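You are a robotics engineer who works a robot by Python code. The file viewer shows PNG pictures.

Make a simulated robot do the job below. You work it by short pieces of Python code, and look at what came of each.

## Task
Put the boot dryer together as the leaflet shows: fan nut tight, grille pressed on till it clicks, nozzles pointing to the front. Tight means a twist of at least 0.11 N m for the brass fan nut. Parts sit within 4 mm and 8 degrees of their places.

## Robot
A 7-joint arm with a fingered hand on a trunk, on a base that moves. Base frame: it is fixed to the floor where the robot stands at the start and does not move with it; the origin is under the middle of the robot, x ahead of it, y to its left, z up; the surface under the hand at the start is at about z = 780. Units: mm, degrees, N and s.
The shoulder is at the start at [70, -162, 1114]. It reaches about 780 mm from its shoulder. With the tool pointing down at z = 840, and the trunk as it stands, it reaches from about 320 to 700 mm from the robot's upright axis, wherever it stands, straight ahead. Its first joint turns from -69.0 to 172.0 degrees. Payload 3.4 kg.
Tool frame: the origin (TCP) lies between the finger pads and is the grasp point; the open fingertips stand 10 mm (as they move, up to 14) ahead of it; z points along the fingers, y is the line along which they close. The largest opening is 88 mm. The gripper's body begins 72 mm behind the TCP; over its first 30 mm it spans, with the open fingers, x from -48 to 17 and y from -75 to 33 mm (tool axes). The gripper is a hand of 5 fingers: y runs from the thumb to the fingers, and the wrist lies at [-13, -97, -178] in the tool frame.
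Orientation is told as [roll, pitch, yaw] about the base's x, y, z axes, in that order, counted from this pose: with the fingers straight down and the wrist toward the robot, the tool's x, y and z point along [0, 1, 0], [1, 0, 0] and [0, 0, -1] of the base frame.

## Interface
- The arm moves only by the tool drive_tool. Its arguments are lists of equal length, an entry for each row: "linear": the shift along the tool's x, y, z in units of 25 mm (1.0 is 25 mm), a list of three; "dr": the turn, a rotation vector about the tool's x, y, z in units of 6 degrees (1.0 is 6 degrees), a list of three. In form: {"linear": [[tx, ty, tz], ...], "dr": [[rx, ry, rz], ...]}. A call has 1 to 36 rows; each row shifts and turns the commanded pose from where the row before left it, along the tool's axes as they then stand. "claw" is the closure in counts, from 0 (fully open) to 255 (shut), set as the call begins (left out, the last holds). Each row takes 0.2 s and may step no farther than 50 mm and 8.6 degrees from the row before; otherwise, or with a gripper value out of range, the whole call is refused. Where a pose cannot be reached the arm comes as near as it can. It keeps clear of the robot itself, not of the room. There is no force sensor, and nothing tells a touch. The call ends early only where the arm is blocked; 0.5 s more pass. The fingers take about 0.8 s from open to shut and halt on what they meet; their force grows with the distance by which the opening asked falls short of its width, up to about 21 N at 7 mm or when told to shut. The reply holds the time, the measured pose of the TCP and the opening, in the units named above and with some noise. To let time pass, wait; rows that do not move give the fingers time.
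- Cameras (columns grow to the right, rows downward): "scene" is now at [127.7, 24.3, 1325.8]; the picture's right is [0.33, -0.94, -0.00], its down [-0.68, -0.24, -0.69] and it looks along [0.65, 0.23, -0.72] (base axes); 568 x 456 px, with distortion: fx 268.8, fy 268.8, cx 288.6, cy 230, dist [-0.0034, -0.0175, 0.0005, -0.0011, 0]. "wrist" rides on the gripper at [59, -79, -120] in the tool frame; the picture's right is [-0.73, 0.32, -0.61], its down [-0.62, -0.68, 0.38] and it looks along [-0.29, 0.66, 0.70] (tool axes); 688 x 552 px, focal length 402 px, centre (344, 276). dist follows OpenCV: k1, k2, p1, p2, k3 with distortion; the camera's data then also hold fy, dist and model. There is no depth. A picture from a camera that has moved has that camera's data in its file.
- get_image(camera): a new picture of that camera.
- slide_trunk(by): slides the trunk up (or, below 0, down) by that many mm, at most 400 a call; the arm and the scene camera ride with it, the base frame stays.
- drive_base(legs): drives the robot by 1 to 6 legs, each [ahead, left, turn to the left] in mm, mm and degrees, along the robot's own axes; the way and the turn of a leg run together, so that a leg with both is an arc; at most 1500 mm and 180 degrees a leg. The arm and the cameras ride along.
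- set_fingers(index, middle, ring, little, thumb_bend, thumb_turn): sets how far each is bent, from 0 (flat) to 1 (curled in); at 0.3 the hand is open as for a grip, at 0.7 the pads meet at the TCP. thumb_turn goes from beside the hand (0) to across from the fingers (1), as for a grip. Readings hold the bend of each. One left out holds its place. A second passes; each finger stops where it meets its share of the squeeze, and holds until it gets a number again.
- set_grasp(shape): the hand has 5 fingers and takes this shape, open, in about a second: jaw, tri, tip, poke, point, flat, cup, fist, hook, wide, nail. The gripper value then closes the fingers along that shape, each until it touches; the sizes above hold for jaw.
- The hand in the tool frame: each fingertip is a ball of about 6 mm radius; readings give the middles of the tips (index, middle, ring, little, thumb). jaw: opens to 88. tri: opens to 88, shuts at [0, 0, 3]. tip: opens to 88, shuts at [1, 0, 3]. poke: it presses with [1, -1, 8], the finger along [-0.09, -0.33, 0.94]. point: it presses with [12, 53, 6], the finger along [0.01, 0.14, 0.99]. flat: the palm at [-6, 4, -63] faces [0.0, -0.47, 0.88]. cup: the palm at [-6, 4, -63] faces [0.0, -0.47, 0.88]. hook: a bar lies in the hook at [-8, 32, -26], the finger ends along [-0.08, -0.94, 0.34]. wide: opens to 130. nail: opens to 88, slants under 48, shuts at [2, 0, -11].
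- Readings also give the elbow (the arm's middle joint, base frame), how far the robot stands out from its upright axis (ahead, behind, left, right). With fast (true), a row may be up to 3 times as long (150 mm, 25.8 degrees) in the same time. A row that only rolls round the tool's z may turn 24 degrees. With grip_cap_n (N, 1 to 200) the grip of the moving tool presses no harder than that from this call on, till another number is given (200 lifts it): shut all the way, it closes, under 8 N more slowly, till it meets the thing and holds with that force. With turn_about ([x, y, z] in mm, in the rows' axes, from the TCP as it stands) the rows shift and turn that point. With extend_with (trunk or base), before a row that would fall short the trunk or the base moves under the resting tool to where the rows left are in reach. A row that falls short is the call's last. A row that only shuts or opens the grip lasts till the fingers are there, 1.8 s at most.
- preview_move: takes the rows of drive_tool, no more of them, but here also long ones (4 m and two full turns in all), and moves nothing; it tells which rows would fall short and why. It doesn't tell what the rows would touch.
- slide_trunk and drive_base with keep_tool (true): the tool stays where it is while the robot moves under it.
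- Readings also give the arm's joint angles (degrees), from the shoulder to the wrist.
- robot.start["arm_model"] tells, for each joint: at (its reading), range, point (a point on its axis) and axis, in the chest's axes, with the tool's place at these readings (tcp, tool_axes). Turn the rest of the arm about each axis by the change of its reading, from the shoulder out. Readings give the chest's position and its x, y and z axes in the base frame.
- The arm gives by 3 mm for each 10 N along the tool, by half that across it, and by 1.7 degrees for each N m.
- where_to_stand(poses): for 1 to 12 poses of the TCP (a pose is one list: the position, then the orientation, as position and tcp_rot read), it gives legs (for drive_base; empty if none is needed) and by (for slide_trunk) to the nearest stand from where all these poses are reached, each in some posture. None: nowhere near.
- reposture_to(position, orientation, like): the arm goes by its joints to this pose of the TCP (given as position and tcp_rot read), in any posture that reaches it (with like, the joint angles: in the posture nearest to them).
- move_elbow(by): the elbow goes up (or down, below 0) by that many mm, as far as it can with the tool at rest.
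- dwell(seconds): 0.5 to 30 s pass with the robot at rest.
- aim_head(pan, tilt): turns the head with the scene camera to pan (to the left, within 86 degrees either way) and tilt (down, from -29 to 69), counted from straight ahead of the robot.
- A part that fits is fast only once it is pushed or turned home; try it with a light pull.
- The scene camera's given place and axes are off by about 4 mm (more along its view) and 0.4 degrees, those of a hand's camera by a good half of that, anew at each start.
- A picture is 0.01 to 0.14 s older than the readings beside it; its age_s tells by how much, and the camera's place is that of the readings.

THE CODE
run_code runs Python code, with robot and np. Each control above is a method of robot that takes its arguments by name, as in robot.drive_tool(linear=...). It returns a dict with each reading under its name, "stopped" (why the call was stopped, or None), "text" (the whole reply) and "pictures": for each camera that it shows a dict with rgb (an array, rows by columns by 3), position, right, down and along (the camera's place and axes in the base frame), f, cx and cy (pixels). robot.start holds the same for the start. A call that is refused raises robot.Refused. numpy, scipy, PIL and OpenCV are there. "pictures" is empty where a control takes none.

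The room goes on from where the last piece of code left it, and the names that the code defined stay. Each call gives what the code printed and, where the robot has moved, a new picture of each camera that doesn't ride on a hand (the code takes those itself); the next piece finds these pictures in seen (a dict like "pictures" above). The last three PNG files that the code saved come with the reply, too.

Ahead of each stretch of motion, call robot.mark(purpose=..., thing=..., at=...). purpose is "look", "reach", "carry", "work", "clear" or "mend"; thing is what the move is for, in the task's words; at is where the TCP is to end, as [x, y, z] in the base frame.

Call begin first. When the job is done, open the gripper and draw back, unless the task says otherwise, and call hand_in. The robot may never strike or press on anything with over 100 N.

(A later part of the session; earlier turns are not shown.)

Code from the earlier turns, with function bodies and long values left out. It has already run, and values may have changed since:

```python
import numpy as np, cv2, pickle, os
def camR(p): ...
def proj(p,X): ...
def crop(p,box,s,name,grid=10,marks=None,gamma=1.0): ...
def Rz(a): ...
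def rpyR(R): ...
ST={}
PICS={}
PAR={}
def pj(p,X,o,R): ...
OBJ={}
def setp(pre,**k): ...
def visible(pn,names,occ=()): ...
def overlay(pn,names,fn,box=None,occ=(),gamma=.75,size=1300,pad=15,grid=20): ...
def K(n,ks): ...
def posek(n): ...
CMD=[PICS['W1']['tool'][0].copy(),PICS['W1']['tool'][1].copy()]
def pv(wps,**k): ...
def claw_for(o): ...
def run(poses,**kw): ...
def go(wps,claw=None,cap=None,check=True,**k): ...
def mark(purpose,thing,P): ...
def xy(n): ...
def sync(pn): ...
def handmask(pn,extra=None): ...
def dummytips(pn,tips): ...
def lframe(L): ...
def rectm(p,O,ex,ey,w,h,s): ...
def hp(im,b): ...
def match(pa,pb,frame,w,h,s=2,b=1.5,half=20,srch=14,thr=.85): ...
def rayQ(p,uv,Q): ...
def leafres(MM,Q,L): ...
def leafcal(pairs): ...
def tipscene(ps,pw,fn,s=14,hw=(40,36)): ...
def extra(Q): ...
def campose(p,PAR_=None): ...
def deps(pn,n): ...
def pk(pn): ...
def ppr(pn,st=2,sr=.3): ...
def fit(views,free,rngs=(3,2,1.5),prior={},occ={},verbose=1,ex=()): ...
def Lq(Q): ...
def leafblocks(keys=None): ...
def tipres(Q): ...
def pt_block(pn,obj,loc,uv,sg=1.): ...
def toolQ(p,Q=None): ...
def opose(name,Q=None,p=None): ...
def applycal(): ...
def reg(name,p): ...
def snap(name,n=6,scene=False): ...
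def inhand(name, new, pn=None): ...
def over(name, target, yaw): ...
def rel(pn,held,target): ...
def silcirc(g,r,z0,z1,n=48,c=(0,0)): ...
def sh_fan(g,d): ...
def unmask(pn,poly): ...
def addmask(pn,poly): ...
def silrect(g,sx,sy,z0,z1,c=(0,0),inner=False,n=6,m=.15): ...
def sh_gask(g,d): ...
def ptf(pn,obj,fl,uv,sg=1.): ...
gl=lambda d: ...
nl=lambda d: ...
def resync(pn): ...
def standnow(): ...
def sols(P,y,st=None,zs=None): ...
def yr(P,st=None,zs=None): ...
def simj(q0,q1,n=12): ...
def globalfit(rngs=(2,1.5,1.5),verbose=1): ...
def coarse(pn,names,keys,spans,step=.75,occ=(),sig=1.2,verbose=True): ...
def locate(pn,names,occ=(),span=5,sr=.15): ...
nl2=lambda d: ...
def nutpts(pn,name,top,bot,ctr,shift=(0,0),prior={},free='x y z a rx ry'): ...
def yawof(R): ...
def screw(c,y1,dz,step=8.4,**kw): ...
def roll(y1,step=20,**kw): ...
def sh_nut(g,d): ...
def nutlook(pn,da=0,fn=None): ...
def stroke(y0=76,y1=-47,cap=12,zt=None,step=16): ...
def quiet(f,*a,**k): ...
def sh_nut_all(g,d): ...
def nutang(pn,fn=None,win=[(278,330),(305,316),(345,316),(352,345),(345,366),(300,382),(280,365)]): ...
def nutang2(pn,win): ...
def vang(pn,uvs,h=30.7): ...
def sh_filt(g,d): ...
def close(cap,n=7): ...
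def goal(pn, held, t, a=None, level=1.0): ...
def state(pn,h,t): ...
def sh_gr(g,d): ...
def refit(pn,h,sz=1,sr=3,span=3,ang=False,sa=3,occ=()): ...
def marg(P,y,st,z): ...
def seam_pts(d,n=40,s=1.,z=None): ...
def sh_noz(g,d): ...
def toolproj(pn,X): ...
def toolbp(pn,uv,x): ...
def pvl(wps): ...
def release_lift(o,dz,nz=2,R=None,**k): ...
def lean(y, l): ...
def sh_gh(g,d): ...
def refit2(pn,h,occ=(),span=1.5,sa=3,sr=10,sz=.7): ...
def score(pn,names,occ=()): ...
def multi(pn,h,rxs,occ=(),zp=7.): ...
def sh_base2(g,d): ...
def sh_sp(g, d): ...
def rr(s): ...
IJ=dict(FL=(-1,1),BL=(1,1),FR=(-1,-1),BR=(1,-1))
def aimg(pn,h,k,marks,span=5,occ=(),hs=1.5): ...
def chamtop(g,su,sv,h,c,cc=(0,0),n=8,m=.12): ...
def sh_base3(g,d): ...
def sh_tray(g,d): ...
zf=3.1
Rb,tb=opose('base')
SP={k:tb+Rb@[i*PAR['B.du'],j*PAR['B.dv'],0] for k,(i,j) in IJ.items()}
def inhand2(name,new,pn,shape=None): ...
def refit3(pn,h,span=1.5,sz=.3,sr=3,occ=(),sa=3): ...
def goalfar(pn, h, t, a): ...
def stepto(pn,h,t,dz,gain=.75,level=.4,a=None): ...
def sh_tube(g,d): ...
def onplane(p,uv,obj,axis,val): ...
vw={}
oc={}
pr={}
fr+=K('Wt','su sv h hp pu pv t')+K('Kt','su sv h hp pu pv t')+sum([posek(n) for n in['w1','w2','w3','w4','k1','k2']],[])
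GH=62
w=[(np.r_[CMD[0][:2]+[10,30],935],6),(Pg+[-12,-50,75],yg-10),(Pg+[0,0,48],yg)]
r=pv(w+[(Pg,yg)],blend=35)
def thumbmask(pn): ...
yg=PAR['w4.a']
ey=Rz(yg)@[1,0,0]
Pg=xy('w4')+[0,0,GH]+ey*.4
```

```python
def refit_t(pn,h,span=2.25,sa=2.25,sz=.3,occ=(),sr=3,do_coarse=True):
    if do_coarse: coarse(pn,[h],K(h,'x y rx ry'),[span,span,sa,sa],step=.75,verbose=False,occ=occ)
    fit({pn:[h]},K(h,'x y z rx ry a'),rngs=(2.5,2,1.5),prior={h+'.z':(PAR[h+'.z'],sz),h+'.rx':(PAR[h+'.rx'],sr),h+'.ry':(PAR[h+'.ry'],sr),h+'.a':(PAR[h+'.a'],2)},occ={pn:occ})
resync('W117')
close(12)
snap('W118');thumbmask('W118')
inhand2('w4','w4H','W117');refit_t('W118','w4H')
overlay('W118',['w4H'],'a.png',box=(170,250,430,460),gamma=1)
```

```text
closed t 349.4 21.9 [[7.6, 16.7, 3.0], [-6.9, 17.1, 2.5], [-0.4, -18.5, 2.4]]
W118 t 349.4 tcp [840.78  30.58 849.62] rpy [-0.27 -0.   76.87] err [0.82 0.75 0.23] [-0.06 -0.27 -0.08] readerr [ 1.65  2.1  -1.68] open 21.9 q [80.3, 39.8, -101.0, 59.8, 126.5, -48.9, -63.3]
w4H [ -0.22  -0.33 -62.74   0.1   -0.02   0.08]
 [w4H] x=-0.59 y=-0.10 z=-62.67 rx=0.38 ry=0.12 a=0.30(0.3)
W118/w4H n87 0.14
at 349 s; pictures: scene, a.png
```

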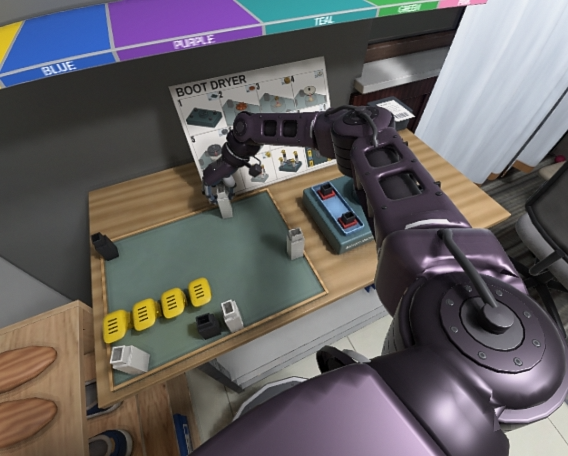

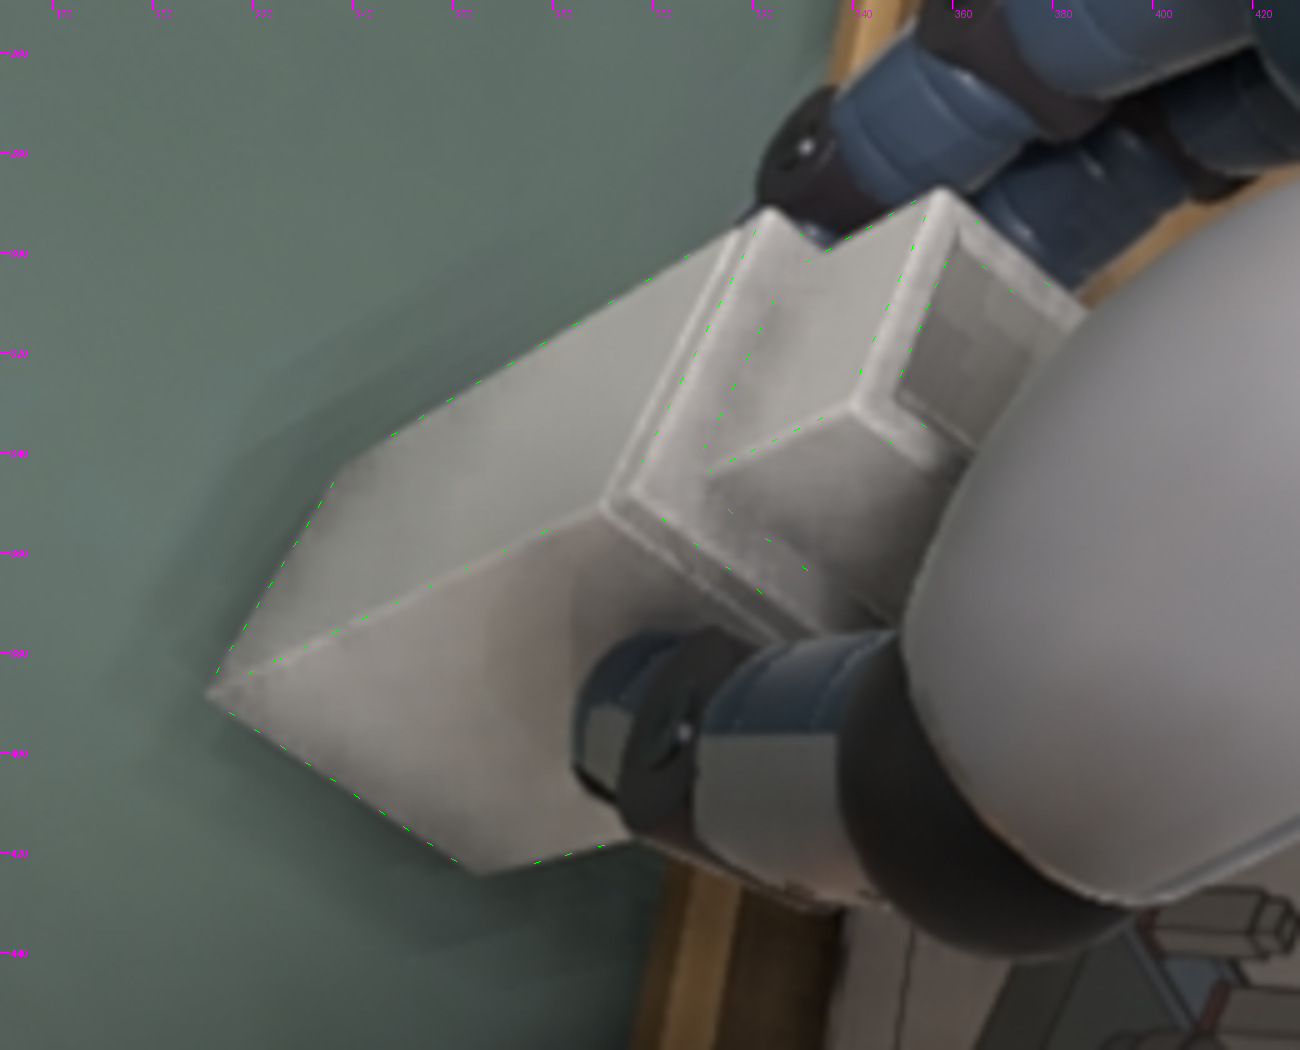

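```python
ZG=zf+8.9;HI=PAR['B.h']-ZG
PLACED=['gBL','gFL','gFR','gBR']
def aimt(pn,h,k,marks,span=5,hs=2.25,occ=(),co=True,sz=.15):
    thumbmask(pn);mk=PICS[pn]['mask'].copy();handmask(pn)
    oc=['grS',h,'tAS','tBS']+PLACED+list(occ)
    PICS[pn]['mask'],m2=mk,PICS[pn]['mask']
    refit_t(pn,h,span=hs,sa=hs,sz=sz,do_coarse=co)
    PICS[pn]['mask']=m2
    locate(pn,marks,occ=oc,span=span)
    i,j=IJ[k];s='s'+k;setp(s,x=i*PAR['B.du'],y=j*PAR['B.dv'])
    if len(visible(pn,[s],[o for o in oc])[s][0])>4:
        fit({pn:[s]},K(s,'x y'),rngs=(2,1.5),prior={s+'.x':(PAR[s+'.x'],.25),s+'.y':(PAR[s+'.y'],.25)},occ={pn:oc})
    print('  spigot shift',round(PAR[s+'.x']-i*PAR['B.du'],2),round(PAR[s+'.y']-j*PAR['B.dv'],2))
    t=xy(s)+[0,0,ZG];state(pn,h,t);return t
tg=SP['BR']+[0,0,ZG]
Pt,Rt=goalfar('W118','w4H',tg,PAR['base.a']);print(Pt,rpyR(Rt))
w=[(CMD[0]+[0,0,30],None),(CMD[0]+[-15,-50,110],66),(np.array([782,-330,972]),12),(Pt+[0,0,HI+40],Rt),(Pt+[0,0,HI+25],Rt)]
r=pv(w,blend=35,acc=12)
assert 'every row' in r['text']
mark('carry','white tube',Pt)
go(w,blend=35,acc=12)
snap('W119');print(ST['opening'])
t=aimt('W119','w4H','BR',['base','grS','tBS'],span=6)
overlay('W119',['w4H','sBR','tBS'],'a.png',box=(140,260,400,470),gamma=.7,occ=['gBR'])
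overlay('W119',['w4H','base','grS','tBS'],'b.png',box=(0,100,688,552),gamma=.7,occ=PLACED)
```

```text
[ 746.38 -430.87  910.33] [-0.38 -0.12 -0.36]
16 rows: every row is in reach
fingertips at the last pose, as now bent (base frame): [[839.0, -233.0, 952.0], [843.0, -247.0, 953.0], [823.0, -265.0, 1009.0], [824.0, -274.0, 1014.0], [807.0, -248.0, 953.0]]
W119 t 353.6 tcp [ 747.53 -427.78  956.25] rpy [-0.48 -0.37 -0.24] err [ 1.15  3.09 -0.05] [-0.11 -0.25  0.13] readerr [ 0.24  2.38 -0.3 ] open 19.9 q [105.0, 91.8, -108.3, 66.6, 100.9, -50.5, -17.9]
19.9
 [w4H] x=-1.21 y=-1.80 z=-62.66 rx=-1.23 ry=0.87 a=-0.91
W119/w4H n96 0.22
coarse W119 [-0.75 -0.75  0.  ] 5.6
 [W119] tx=-1.12(0.4) ty=-0.86(0.3) tz=1.34(0.3) rx=0.03 ry=-0.00 rz=-0.16
W119/base n34 0.31 | W119/grS n69 0.42 | W119/tBS n30 0.42
  tool-cmd [-0.14  2.07  1.26] rpy [-0.45 -0.37 -0.4 ]
 [sBR] x=51.76 y=-104.63
W119/sBR n54 0.22
  spigot shift -0.04 0.12
  to target [  0.46  -0.18 -47.25] tilt/yaw [-1.7   0.47 -1.32] tips
at 354 s; pictures: scene, a.png, b.png
```

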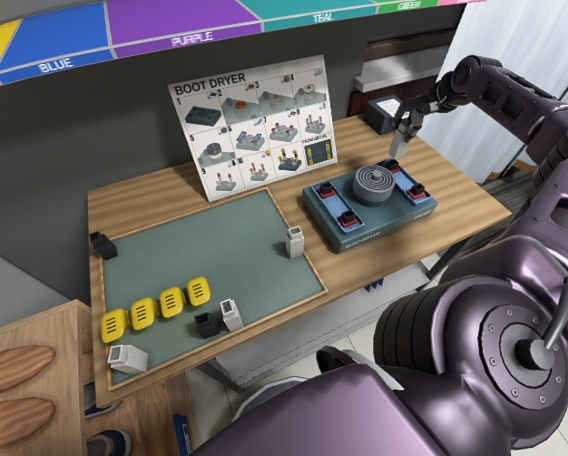

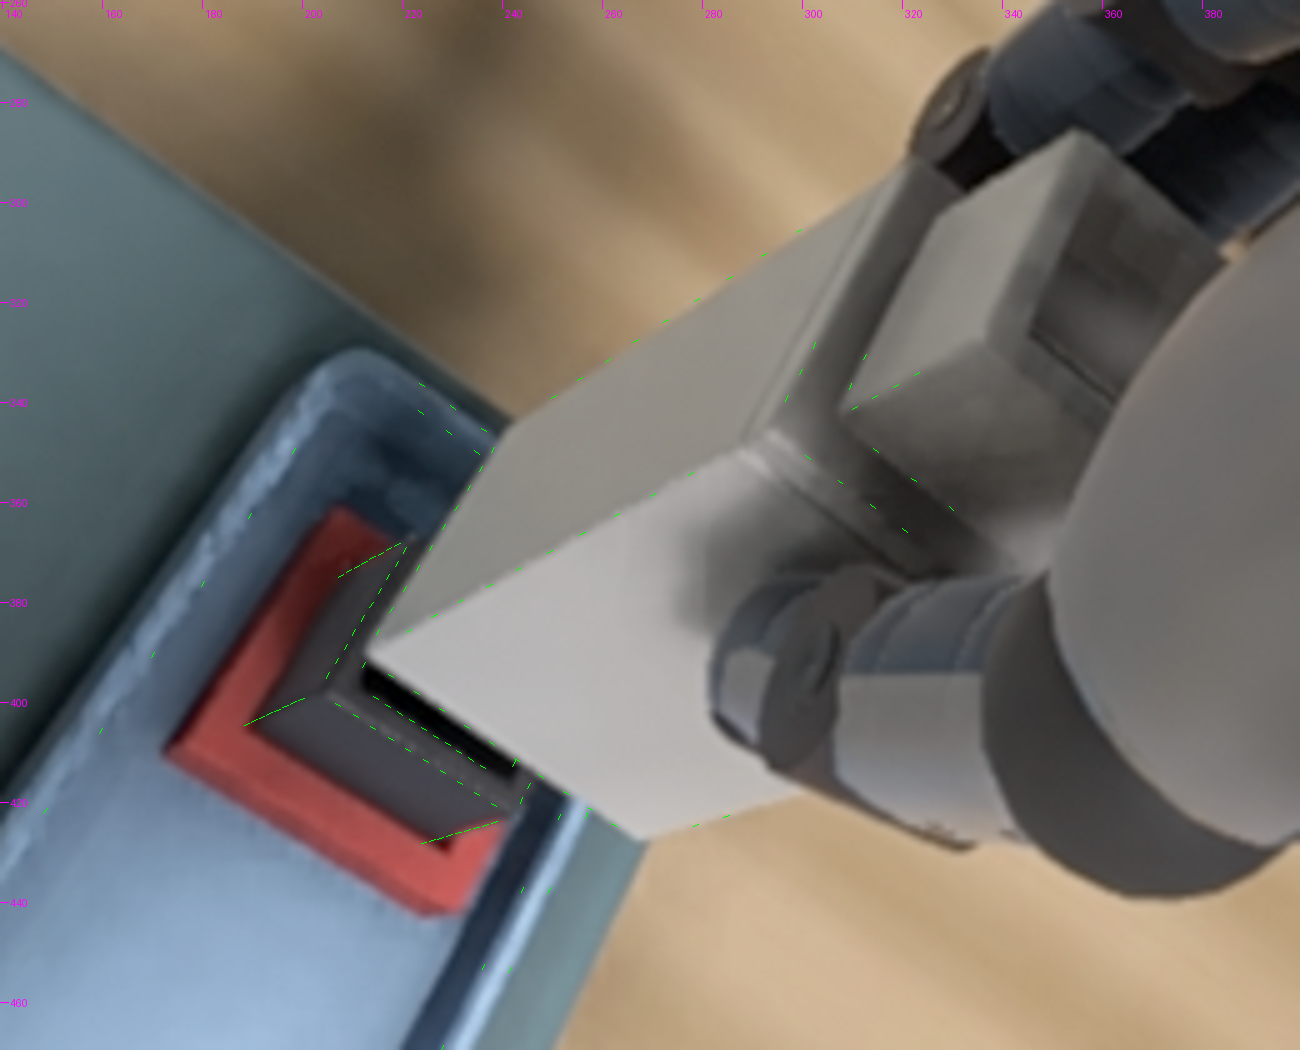

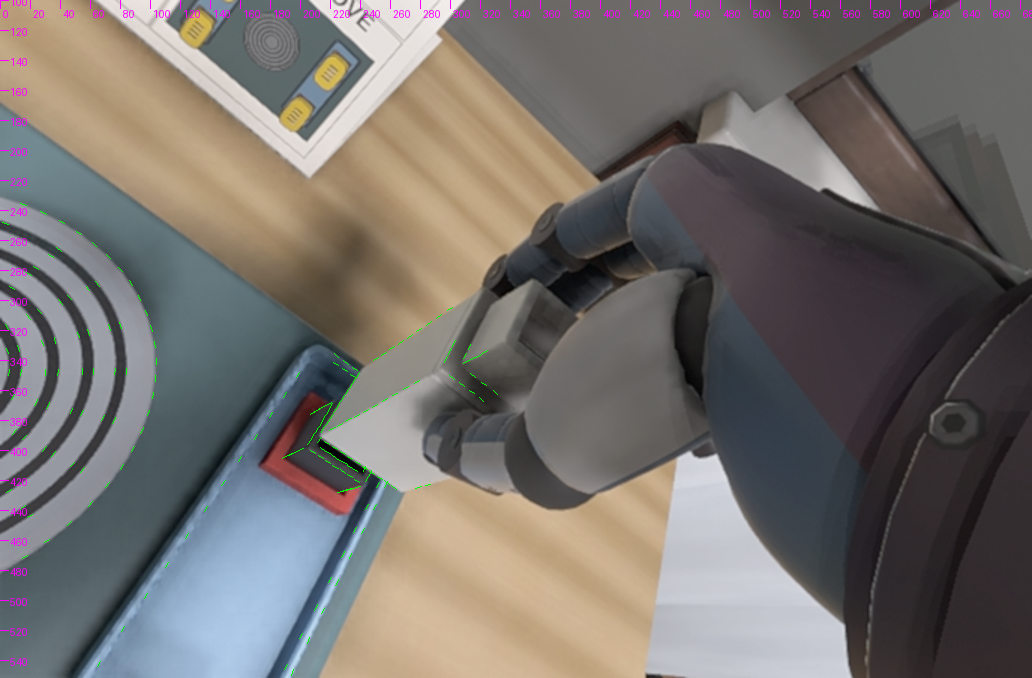

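```python
P,R=stepto('W119','w4H',t,HI+3.5,gain=1,level=1)
go([(P,R)],v=9,acc=7,vend=4)
snap('W120')
t=aimt('W120','w4H','BR',['base','grS','tBS'],span=3,hs=.75)
overlay('W120',['w4H','sBR','tBS'],'a.png',box=(160,300,340,450),gamma=.7,occ=['gBR'])
```

```text
W120 t 354.9 tcp [ 745.56 -431.53  932.68] rpy [ 0.87 -0.95  0.73] err [-0.72  1.36 -0.88] [-0.43 -0.34 -0.15] readerr [-1.09  2.68 -0.66] open 19.9 q [101.6, 90.9, -111.2, 63.7, 109.6, -45.8, -24.3]
 [w4H] x=-1.24 y=-2.02 z=-62.63 rx=-1.20 ry=0.98 a=-0.38
W120/w4H n97 0.23
coarse W120 [0.   0.75 0.  ] 5.82
 [W120] tx=-0.36(0.4) ty=0.56(0.3) tz=0.68(0.3) rx=0.09 ry=0.02 rz=-0.02
W120/base n4 0.49 | W120/grS n70 0.42 | W120/tBS n25 0.23
  tool-cmd [-1.13  2.08 -0.31] rpy [ 0.96 -0.93  0.71]
 [sBR] x=51.76 y=-104.84
W120/sBR n7 0.35
  spigot shift -0.04 -0.09
  to target [  0.96   0.3  -22.91] tilt/yaw [-0.25  0.05  0.34] tips
at 355 s; pictures: scene, a.png
```

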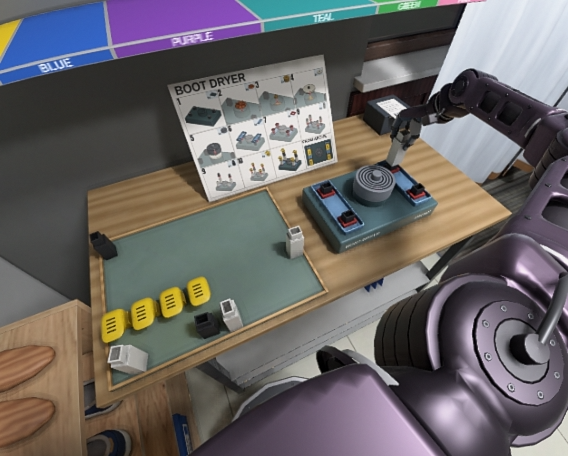

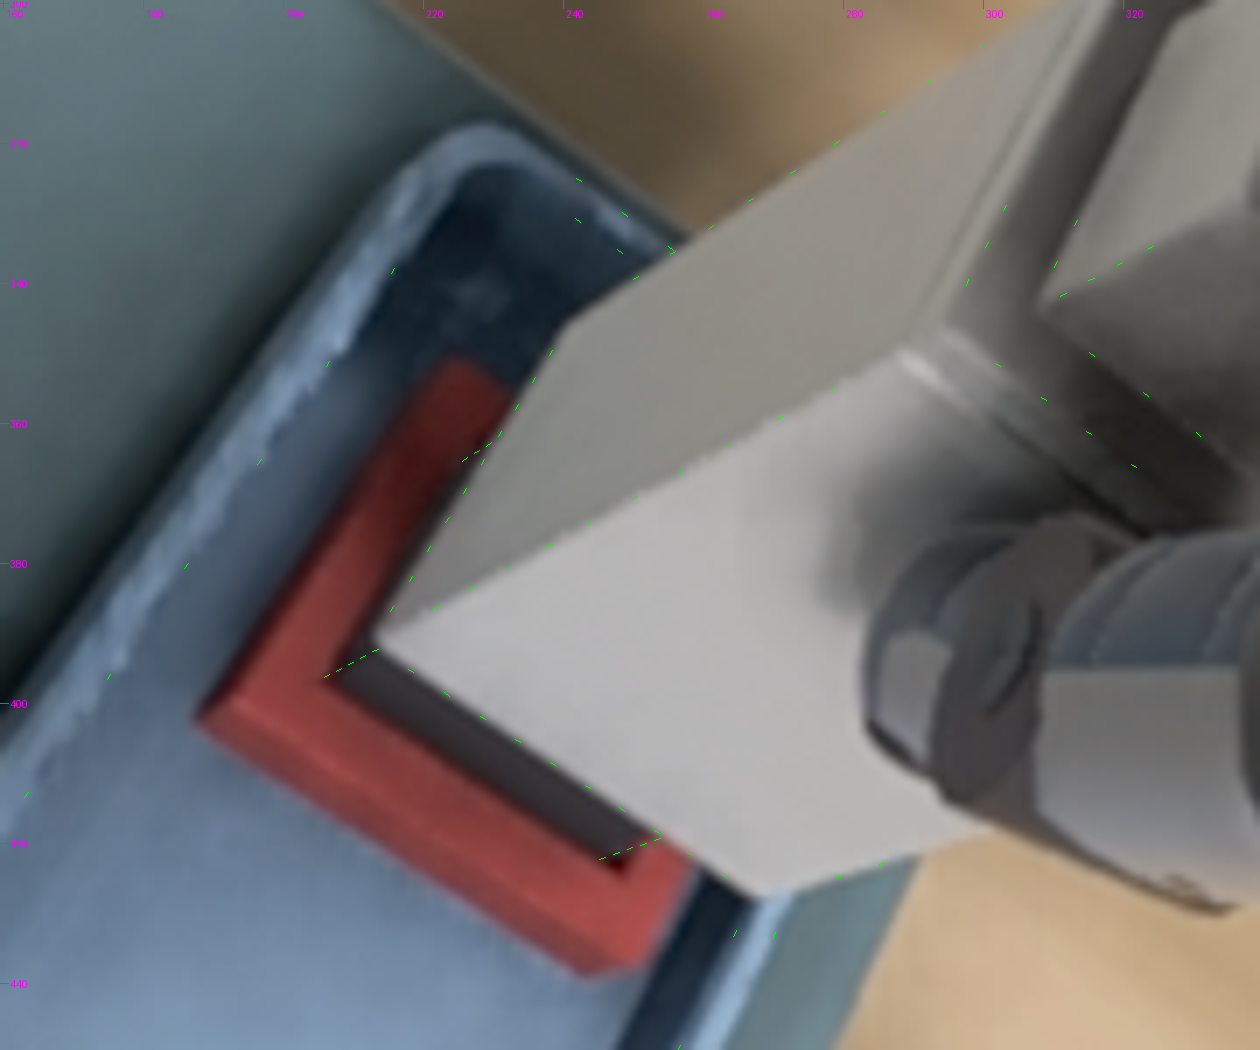

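```python
OBJ['grL']=dict(OBJ['grS'])
def learn(pn,h,g,tray,occ=()):
    # fix local landmarks to the picture in which the spigot was seen
    for k in'x y z a rx ry'.split():PAR['grL.'+k]=PAR['grS.'+k]
    oc=['base',h]+[o for o in PLACED if o!=g]+list(occ)
    pr={'grL.'+k:(PAR['grS.'+k],.5) for k in'xyz'};pr[g+'.z']=(zf,.3)
    fit({pn:[g,tray,'grL']},K(g,'x y z a')+K(tray,'x y a')+K('grL','x y z'),rngs=(3,2,1.5),prior=pr,occ={pn:oc})
def aim2(pn,h,t,g,tray,span=2.25,occ=(),hs=.75,sz=.15,more=[]):
    thumbmask(pn);refit_t(pn,h,span=hs,sa=hs,sz=sz);handmask(pn)
    locate(pn,[g,tray,'grL']+more,occ=['base',h]+[o for o in PLACED if o!=g]+list(occ),span=span,sr=.12)
    state(pn,h,t)
learn('W119','w4H','gBR','tBS')
t=xy('base')+Rb@[PAR['B.du']-.04,-PAR['B.dv']+.12,ZG]
aim2('W120','w4H',t,'gBR','tBS')
overlay('W120',['w4H','gBR','sBR','tBS'],'a.png',box=(160,300,340,450),gamma=.7)
```

```text
[gBR] x=52.32 y=-105.56 z=3.04(0.3) a=0.02 [tBS] x=1.26 y=-103.98 a=0.02 [grL] x=0.22 y=0.05 z=25.57(0.3)
W119/gBR n87 0.14 | W119/tBS n31 0.27 | W119/grL n69 0.38
 [w4H] x=-1.25 y=-2.01 z=-62.61 rx=-1.21 ry=0.98 a=-0.38
W120/w4H n97 0.24
coarse W120 [0.   0.75 0.  ] 5.73
 [W120] tx=-0.53(0.3) ty=0.53 tz=0.85 rx=0.10 ry=-0.02 rz=-0.04
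W120/gBR n85 0.19 | W120/tBS n26 0.27 | W120/grL n73 0.46
  tool-cmd [-1.24  2.04 -0.09] rpy [ 0.97 -0.97  0.69]
  to target [  1.03   0.53 -23.16] tilt/yaw [-0.24  0.    0.32] tips
at 355 s; pictures: a.png
```

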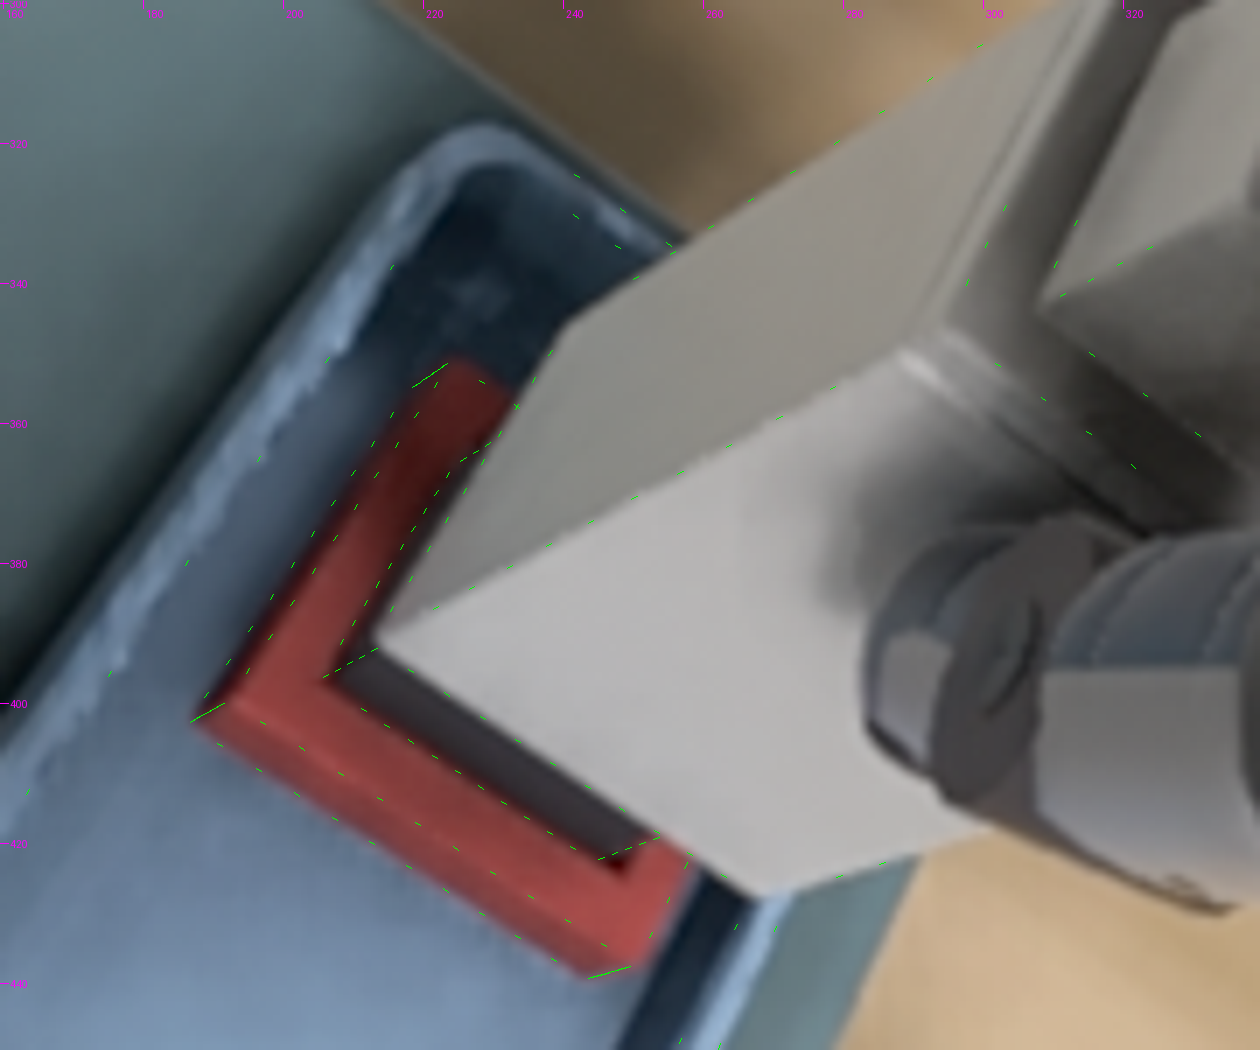

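```python
P,R=stepto('W120','w4H',t,0,gain=1.05,level=.5)
h0=CMD[0][2]-P[2]
run([(P+[0,0,h0],R),(P+[0,0,h0-1],R),(P+[0,0,h0-2.5],R),(P+[0,0,h0-4.5],R),(P+[0,0,h0-6.5],R)])
snap('W121')
aim2('W121','w4H',t,'gBR','tBS',hs=1.5,sz=.5)
overlay('W121',['w4H','gBR','sBR','tBS'],'a.png',box=(160,300,340,450),gamma=.7)
```

```text
W121 t 356.2 tcp [ 747.66 -432.4   927.68] rpy [ 1.21 -0.9   0.59] err [0.3  0.06 0.62] [-0.22 -0.28  0.09] readerr [-0.6   1.98 -0.06] open 19.9 q [100.5, 90.2, -112.0, 62.7, 111.7, -44.6, -25.1]
 [w4H] x=-1.86 y=-1.84 z=-62.30(0.3) rx=-0.44 ry=1.38 a=1.52
W121/w4H n95 0.20
coarse W121 [-0.75  1.5  -0.75] 5.55
 [W121] tx=-0.80(0.3) ty=1.47 tz=-0.35 rx=0.16 ry=0.04 rz=-0.17
W121/gBR n85 0.20 | W121/tBS n21 0.24 | W121/grL n68 0.36
  tool-cmd [-0.74  1.64  0.05] rpy [ 1.37 -0.86  0.42]
  to target [  0.18  -0.1  -17.11] tilt/yaw [0.95 0.49 1.97] tips
at 356 s; pictures: scene, a.png
```

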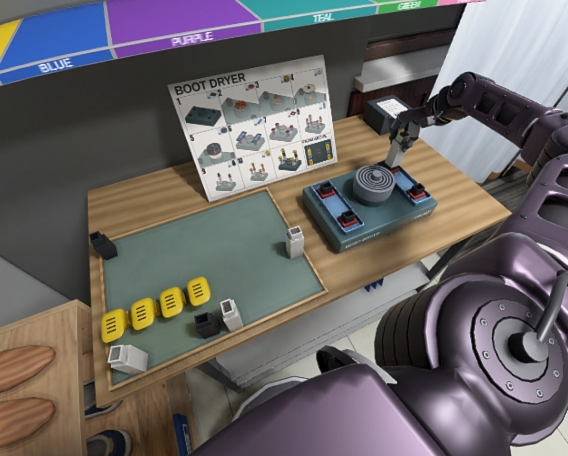

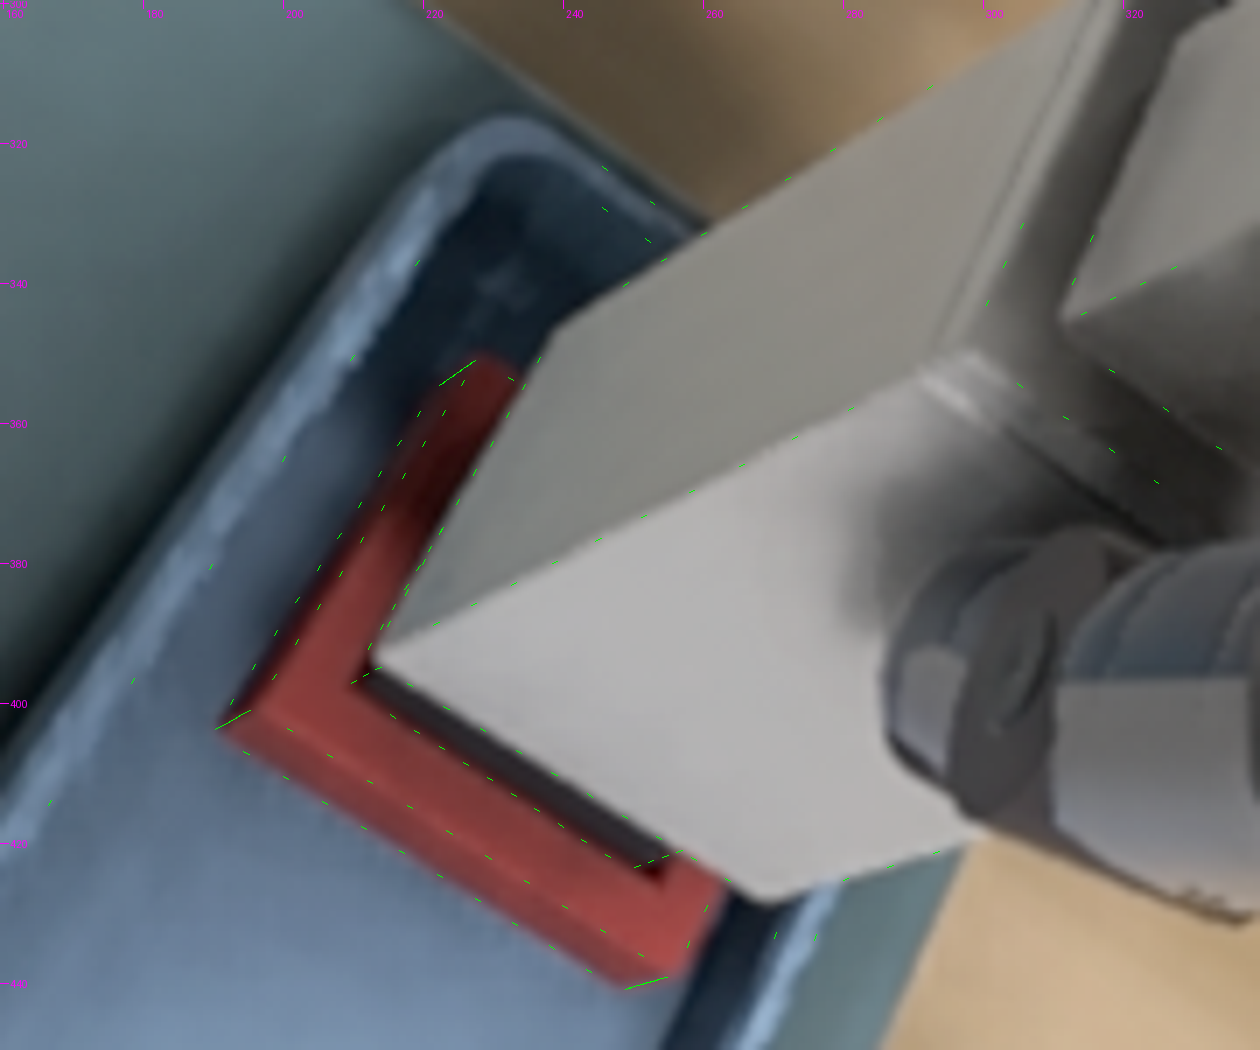

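```python
P,R=stepto('W121','w4H',t,0,gain=.7,level=.6,a=PAR['base.a']+.8)
mark('work','white tube',P)
go([(P+[0,0,-4],R)],v=6,acc=5,vend=2)
snap('W122')
aim2('W122','w4H',t,'gBR','tBS',hs=1.5,sz=2,span=3)
overlay('W122',['w4H','gBR','sBR','tBS'],'a.png',box=(170,270,400,460),gamma=.7)
```

```text
W122 t 357.7 tcp [ 746.38 -430.26  910.85] rpy [ 0.81 -1.38 -0.99] err [-0.79  1.68  4.9 ] [-0.06 -0.45 -0.26] readerr [0.68 2.12 3.55] open 20.3 q [97.8, 90.0, -113.5, 63.4, 112.9, -39.8, -23.9]
 [w4H] x=-2.45 y=-1.66 z=-60.84(0.4) rx=-0.58 ry=1.89 a=1.24
W122/w4H n93 0.21
coarse W122 [ 0.75  0.   -0.75] 5.47
 [W122] tx=-0.03(0.3) ty=0.24 tz=-0.00 rx=0.04 ry=-0.04 rz=-0.11
W122/gBR n67 0.41 | W122/tBS n24 0.46 | W122/grL n62 0.43
  tool-cmd [-0.85  1.85  4.92] rpy [ 0.86 -1.42 -1.09]
  to target [ 0.52 -0.46 -2.3 ] tilt/yaw [0.29 0.46 0.16] tips
at 358 s; pictures: scene, a.png
```

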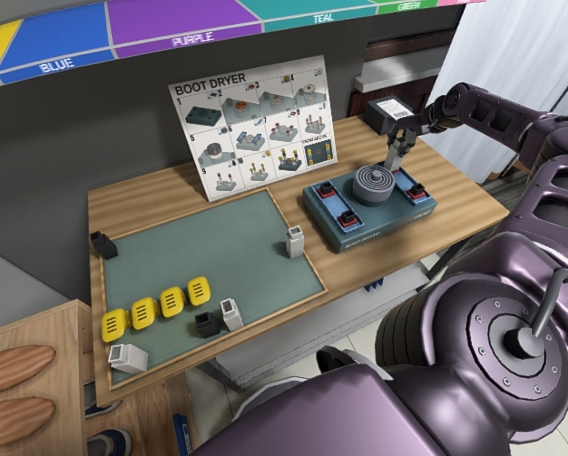

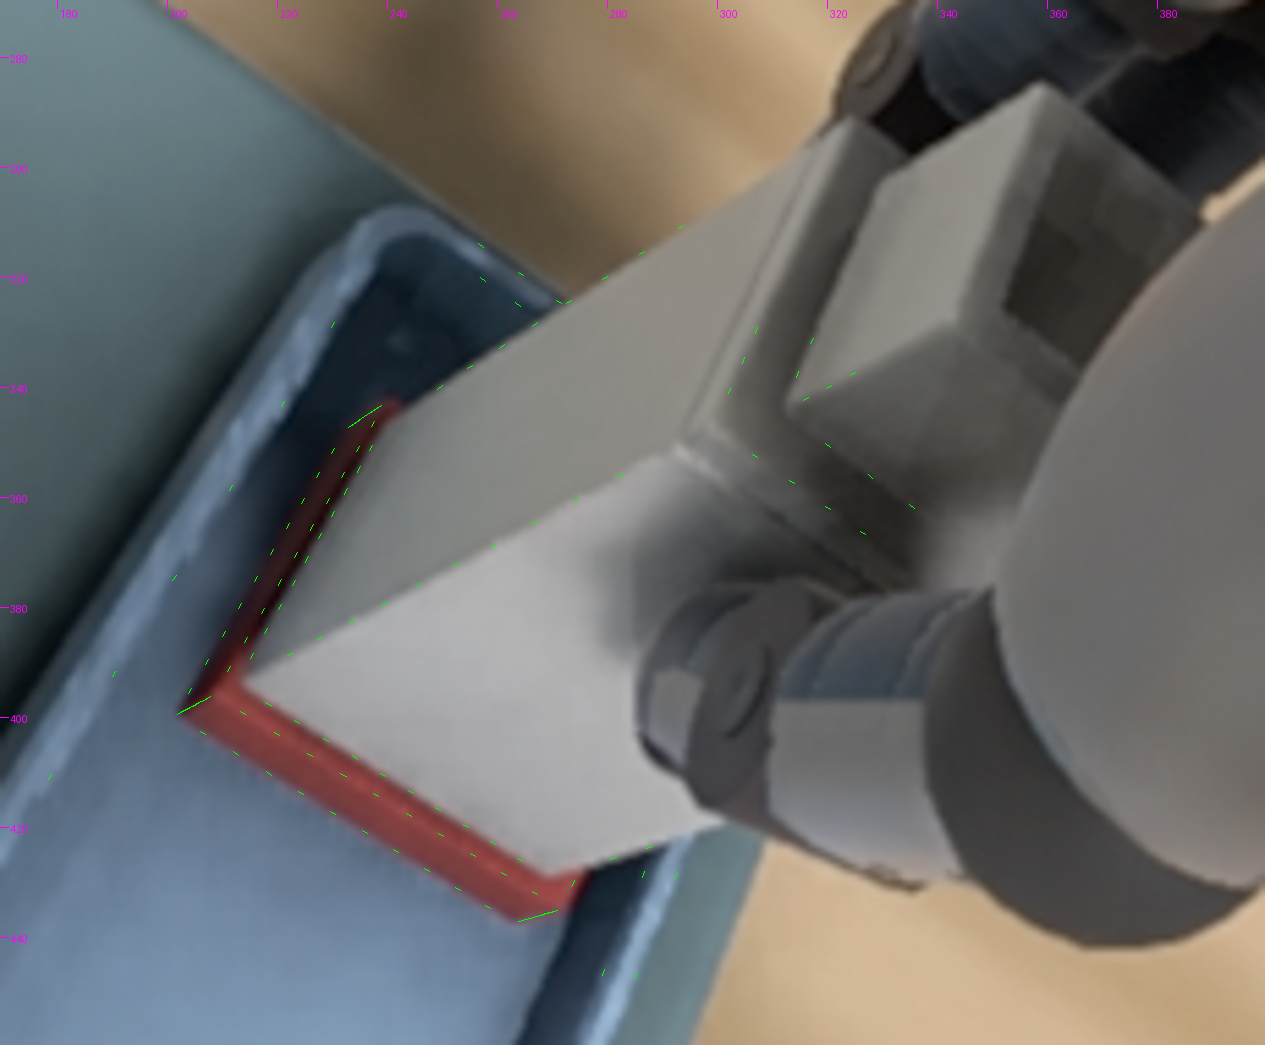

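```python
P=CMD[0].copy();R=CMD[1].copy()
run([(P,R),(P,R),(P+[0,0,-1.5],R),(P+[0,0,-3],R),(P+[0,0,-4],R),(P+[0,0,-4],R)],claw=255,grip_cap_n=18)
snap('W123')
aim2('W123','w4H',t,'gBR','tBS',hs=1.5,sz=2,span=3)
overlay('W123',['w4H','gBR','sBR','tBS'],'a.png',box=(170,270,400,460),gamma=.7)
```

```text
W123 t 358.9 tcp [ 747.17 -429.94  910.11] rpy [ 0.83 -1.58 -1.13] err [-0.    2.    8.16] [-0.04 -0.65 -0.41] readerr [-1.24  4.43  5.65] open 20.3 q [97.4, 89.7, -113.8, 63.0, 113.8, -39.2, -24.5]
 [w4H] x=-2.57 y=-1.59 z=-60.09(0.4) rx=-0.63 ry=2.11 a=1.33
W123/w4H n94 0.17
coarse W123 [-0.75  0.    0.  ] 5.5
 [W123] tx=-0.97(0.3) ty=0.06 tz=0.02 rx=0.02 ry=-0.05 rz=-0.09
W123/gBR n68 0.40 | W123/tBS n25 0.58 | W123/grL n65 0.44
  tool-cmd [-0.96  1.98  8.23] rpy [ 0.86 -1.63 -1.22]
  to target [ 0.55 -0.65 -2.37] tilt/yaw [0.24 0.47 0.13] tips
at 359 s; pictures: scene, a.png
```

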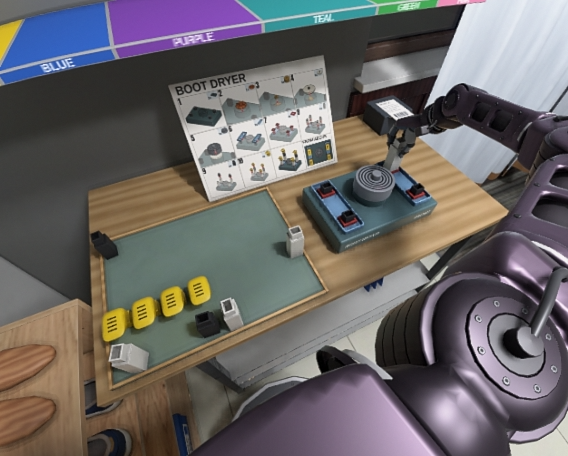

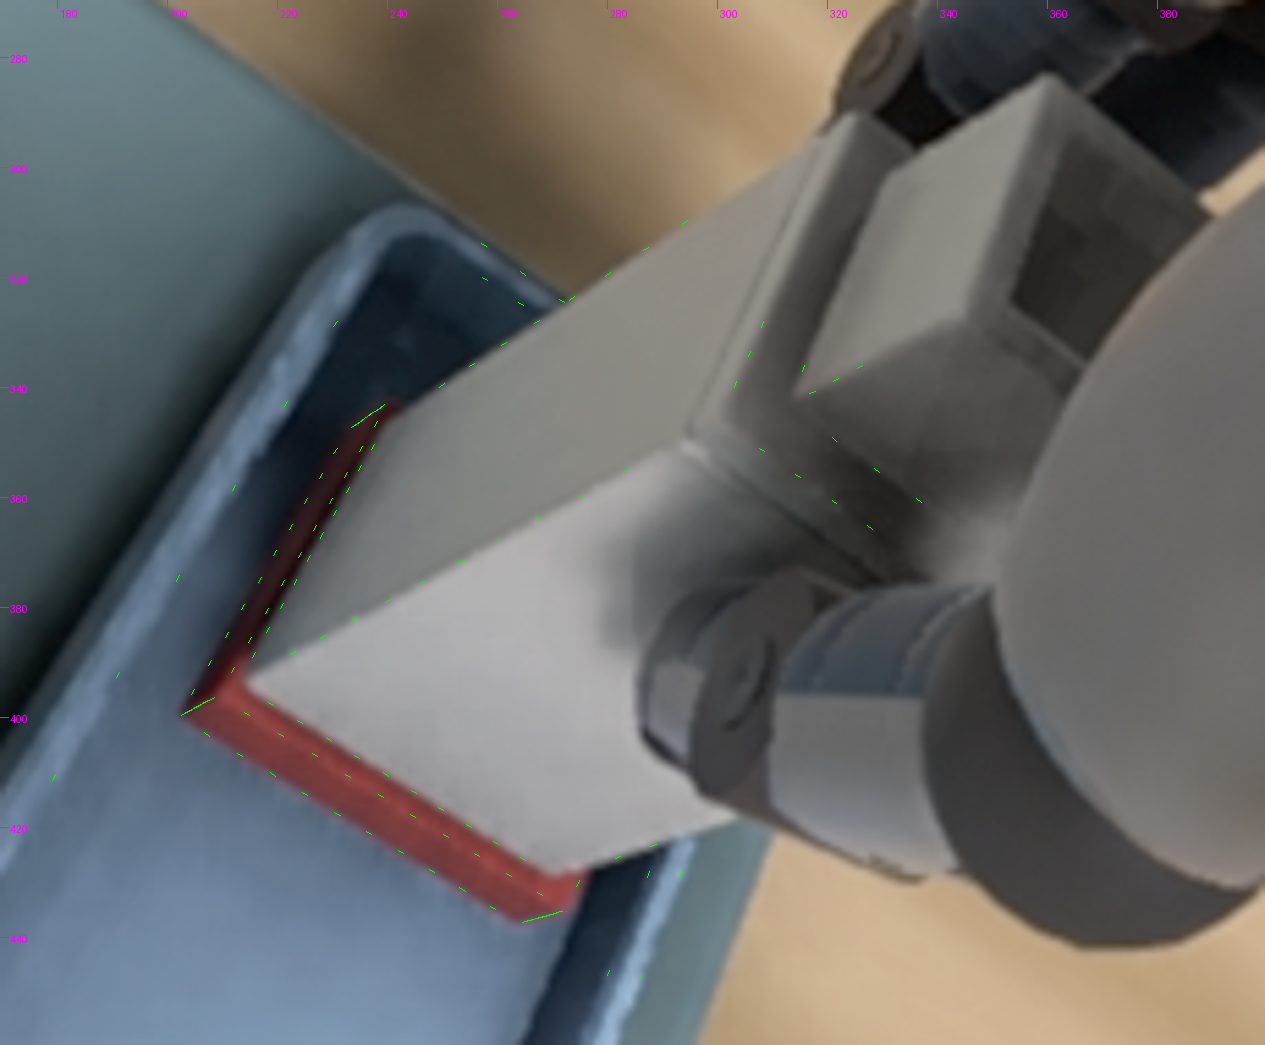

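```python
P=CMD[0].copy();R=CMD[1].copy()
run([(P+[0,0,3],R),(P+[0,0,7],R),(P+[0,0,10],R),(P+[0,0,12.5],R),(P+[0,0,13.5],R)],claw=255,grip_cap_n=8)
snap('W124')
aim2('W124','w4H',t,'gBR','tBS',hs=1.5,sz=3,span=3)
overlay('W124',['w4H','gBR','sBR','tBS'],'a.png',box=(170,270,400,460),gamma=.7)
```

```text
W124 t 360.3 tcp [ 748.36 -429.21  916.43] rpy [ 0.89 -1.14 -0.97] err [1.19 2.72 0.98] [ 0.02 -0.21 -0.24] readerr [-0.01  2.69 -1.45] open 19.7 q [98.3, 90.4, -112.2, 64.2, 110.7, -41.3, -22.4]
 [w4H] x=-2.35 y=-2.16 z=-61.87(0.4) rx=-1.35 ry=1.17 a=-0.80
W124/w4H n97 0.21
coarse W124 [-0.75 -0.75 -1.5 ] 5.46
 [W124] tx=-1.62(0.3) ty=-0.55 tz=-0.21 rx=0.05 ry=-0.01 rz=-0.15
W124/gBR n64 0.29 | W124/tBS n25 0.29 | W124/grL n67 0.56
  tool-cmd [-0.57  2.07  0.72] rpy [ 0.94 -1.15 -1.12]
  to target [ 0.42 -0.29 -6.58] tilt/yaw [-0.41  0.02 -1.91] tips
at 360 s; pictures: scene, a.png
```

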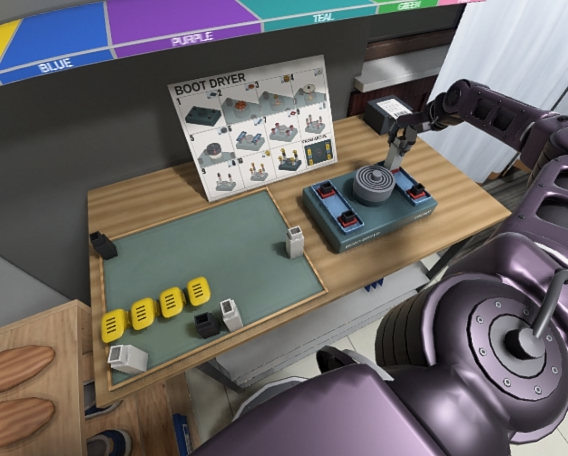

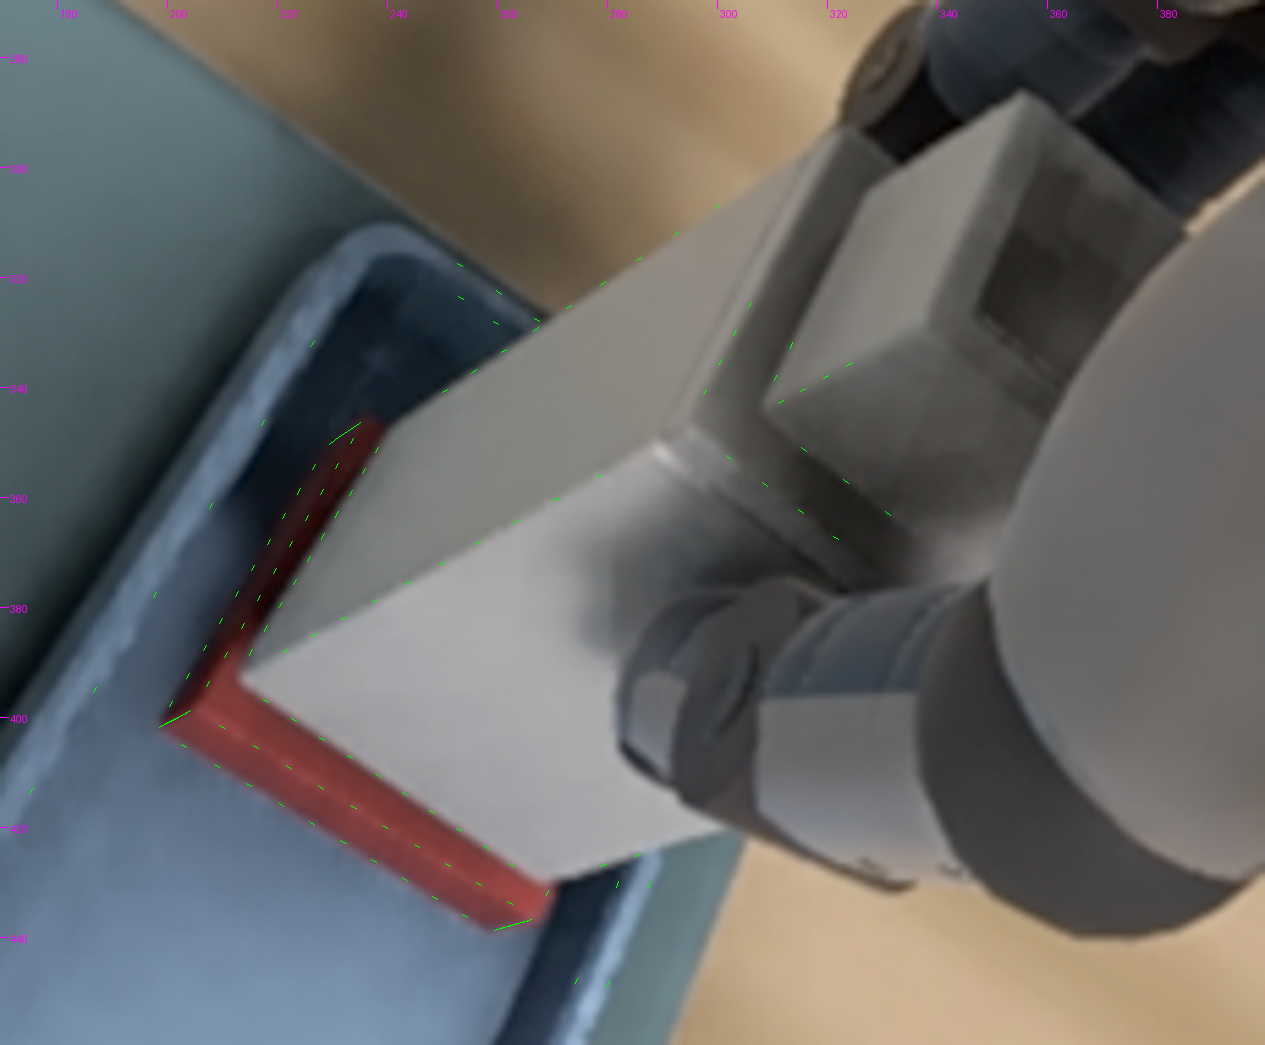

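```python
SV=dict(PAR)
vw={'W81':['gBL','base','grS'],'W85':['gBL','base','grS'],'W89':['gBL','base','grS'],'W86':['gBL','base','grS']}
oc={'W81':['tAS'],'W85':['tAS','g1H','tBS'],'W86':['tAS','g1H','tBS'],'W89':['tAS','gFL','tBS']}
pr={};fr=[]
for pn in vw: pr.update(ppr(pn,1.3,.12));fr+=pk(pn)
for z0 in(3.1,5):
    setp('gBL',z=z0,x=PAR['B.du']+.7-(z0-3.1)*.5,y=PAR['B.dv']-.5+(z0-3.1)*.3)
    fit(vw,fr+K('gBL','x y z a'),rngs=(3,2,1.5),prior=pr,occ=oc)
PAR.update(SV);applycal()
cands=[]
for pn,p in PICS.items():
    if p['cam']=='wrist':
        c=np.array([935,-150,900.]);uv=proj(p,c)[0];d=(c-np.array(p['position']))@camR(p)
        cands.append((pn,uv.round(),round(float(np.linalg.norm(d)))))
print([c for c in cands if 0<c[1][0]<688 and 0<c[1][1]<230])
crop(PICS['W107'],(420,0,688,230),4.8,'a.png',gamma=.9,grid=0)
```

```text
[W81] tx=-1.07(0.3) ty=-0.04(0.3) tz=-0.57 rx=-0.10 ry=0.04 rz=0.04 [W85] tx=0.27(0.3) ty=-0.41(0.3) tz=0.84(0.3) rx=0.10 ry=-0.02 rz=-0.04 [W89] tx=0.12 ty=-0.48 tz=-0.42(0.3) rx=0.02 ry=-0.27 rz=-0.05 [W86] tx=0.20 ty=-0.74(0.3) tz=-0.17(0.3) rx=0.08 ry=0.02 rz=-0.03 [gBL] x=52.25 y=104.75 z=3.89 a=0.52
W81/gBL n40 0.24 | W81/base n47 0.50 | W81/grS n52 0.23 | W85/gBL n67 0.13 | W85/base n67 0.23 | W85/grS n11 0.19 | W89/gBL n75 0.23 | W89/base n123 0.26 | W89/grS n21 0.29 | W86/gBL n67 0.12 | W86/base n65 0.21 | W86/grS n11 0.15
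 [W81] tx=-1.07(0.3) ty=-0.05(0.3) tz=-0.56 rx=-0.10 ry=0.04 rz=0.04 [W85] tx=0.27(0.3) ty=-0.42(0.3) tz=0.84(0.3) rx=0.10 ry=-0.02 rz=-0.04 [W89] tx=0.12 ty=-0.48 tz=-0.42(0.3) rx=0.02 ry=-0.27 rz=-0.05 [W86] tx=0.20 ty=-0.74(0.3) tz=-0.17(0.3) rx=0.08 ry=0.02 rz=-0.03 [gBL] x=52.24 y=104.75 z=3.89 a=0.52
W81/gBL n41 0.24 | W81/base n47 0.50 | W81/grS n52 0.23 | W85/gBL n67 0.13 | W85/base n67 0.23 | W85/grS n11 0.19 | W89/gBL n75 0.23 | W89/base n123 0.26 | W89/grS n21 0.29 | W86/gBL n67 0.12 | W86/base n65 0.21 | W86/grS n11 0.15
[('W14', array([574., 227.]), 411), ('W15', array([591., 222.]), 411), ('W48', array([504., 169.]), 414), ('W49', array([505., 166.]), 415), ('W50', array([505., 167.]), 414), ('W51', array([506., 165.]), 414), ('W54', array([414.,  97.]), 411), ('W55', array([405., 100.]), 415), ('W56', array([400., 107.]), 417), ('W57', array([423.,  86.]), 407), ('W58', array([425.,  83.]), 407), ('W59', array([426.,  82.]), 407), ('W60', array([426.,  83.]), 408), ('W77', array([352.,  37.]), 294), ('W78', array([373.,  24.]), 287), ('W79', array([363.,  24.]), 290), ('W81', array([347.,  53.]), 299), ('W85', array([404.,   7.]), 393), ('W89', array([383.,  14.]), 396), ('W107', array([587., 116.]), 437), ('W108', array([637.,  85.]), 434), ('W109', array([638.,  84.]), 434), ('W110', array([616.,  95.]), 437)]
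at 360 s; pictures: a.png
```

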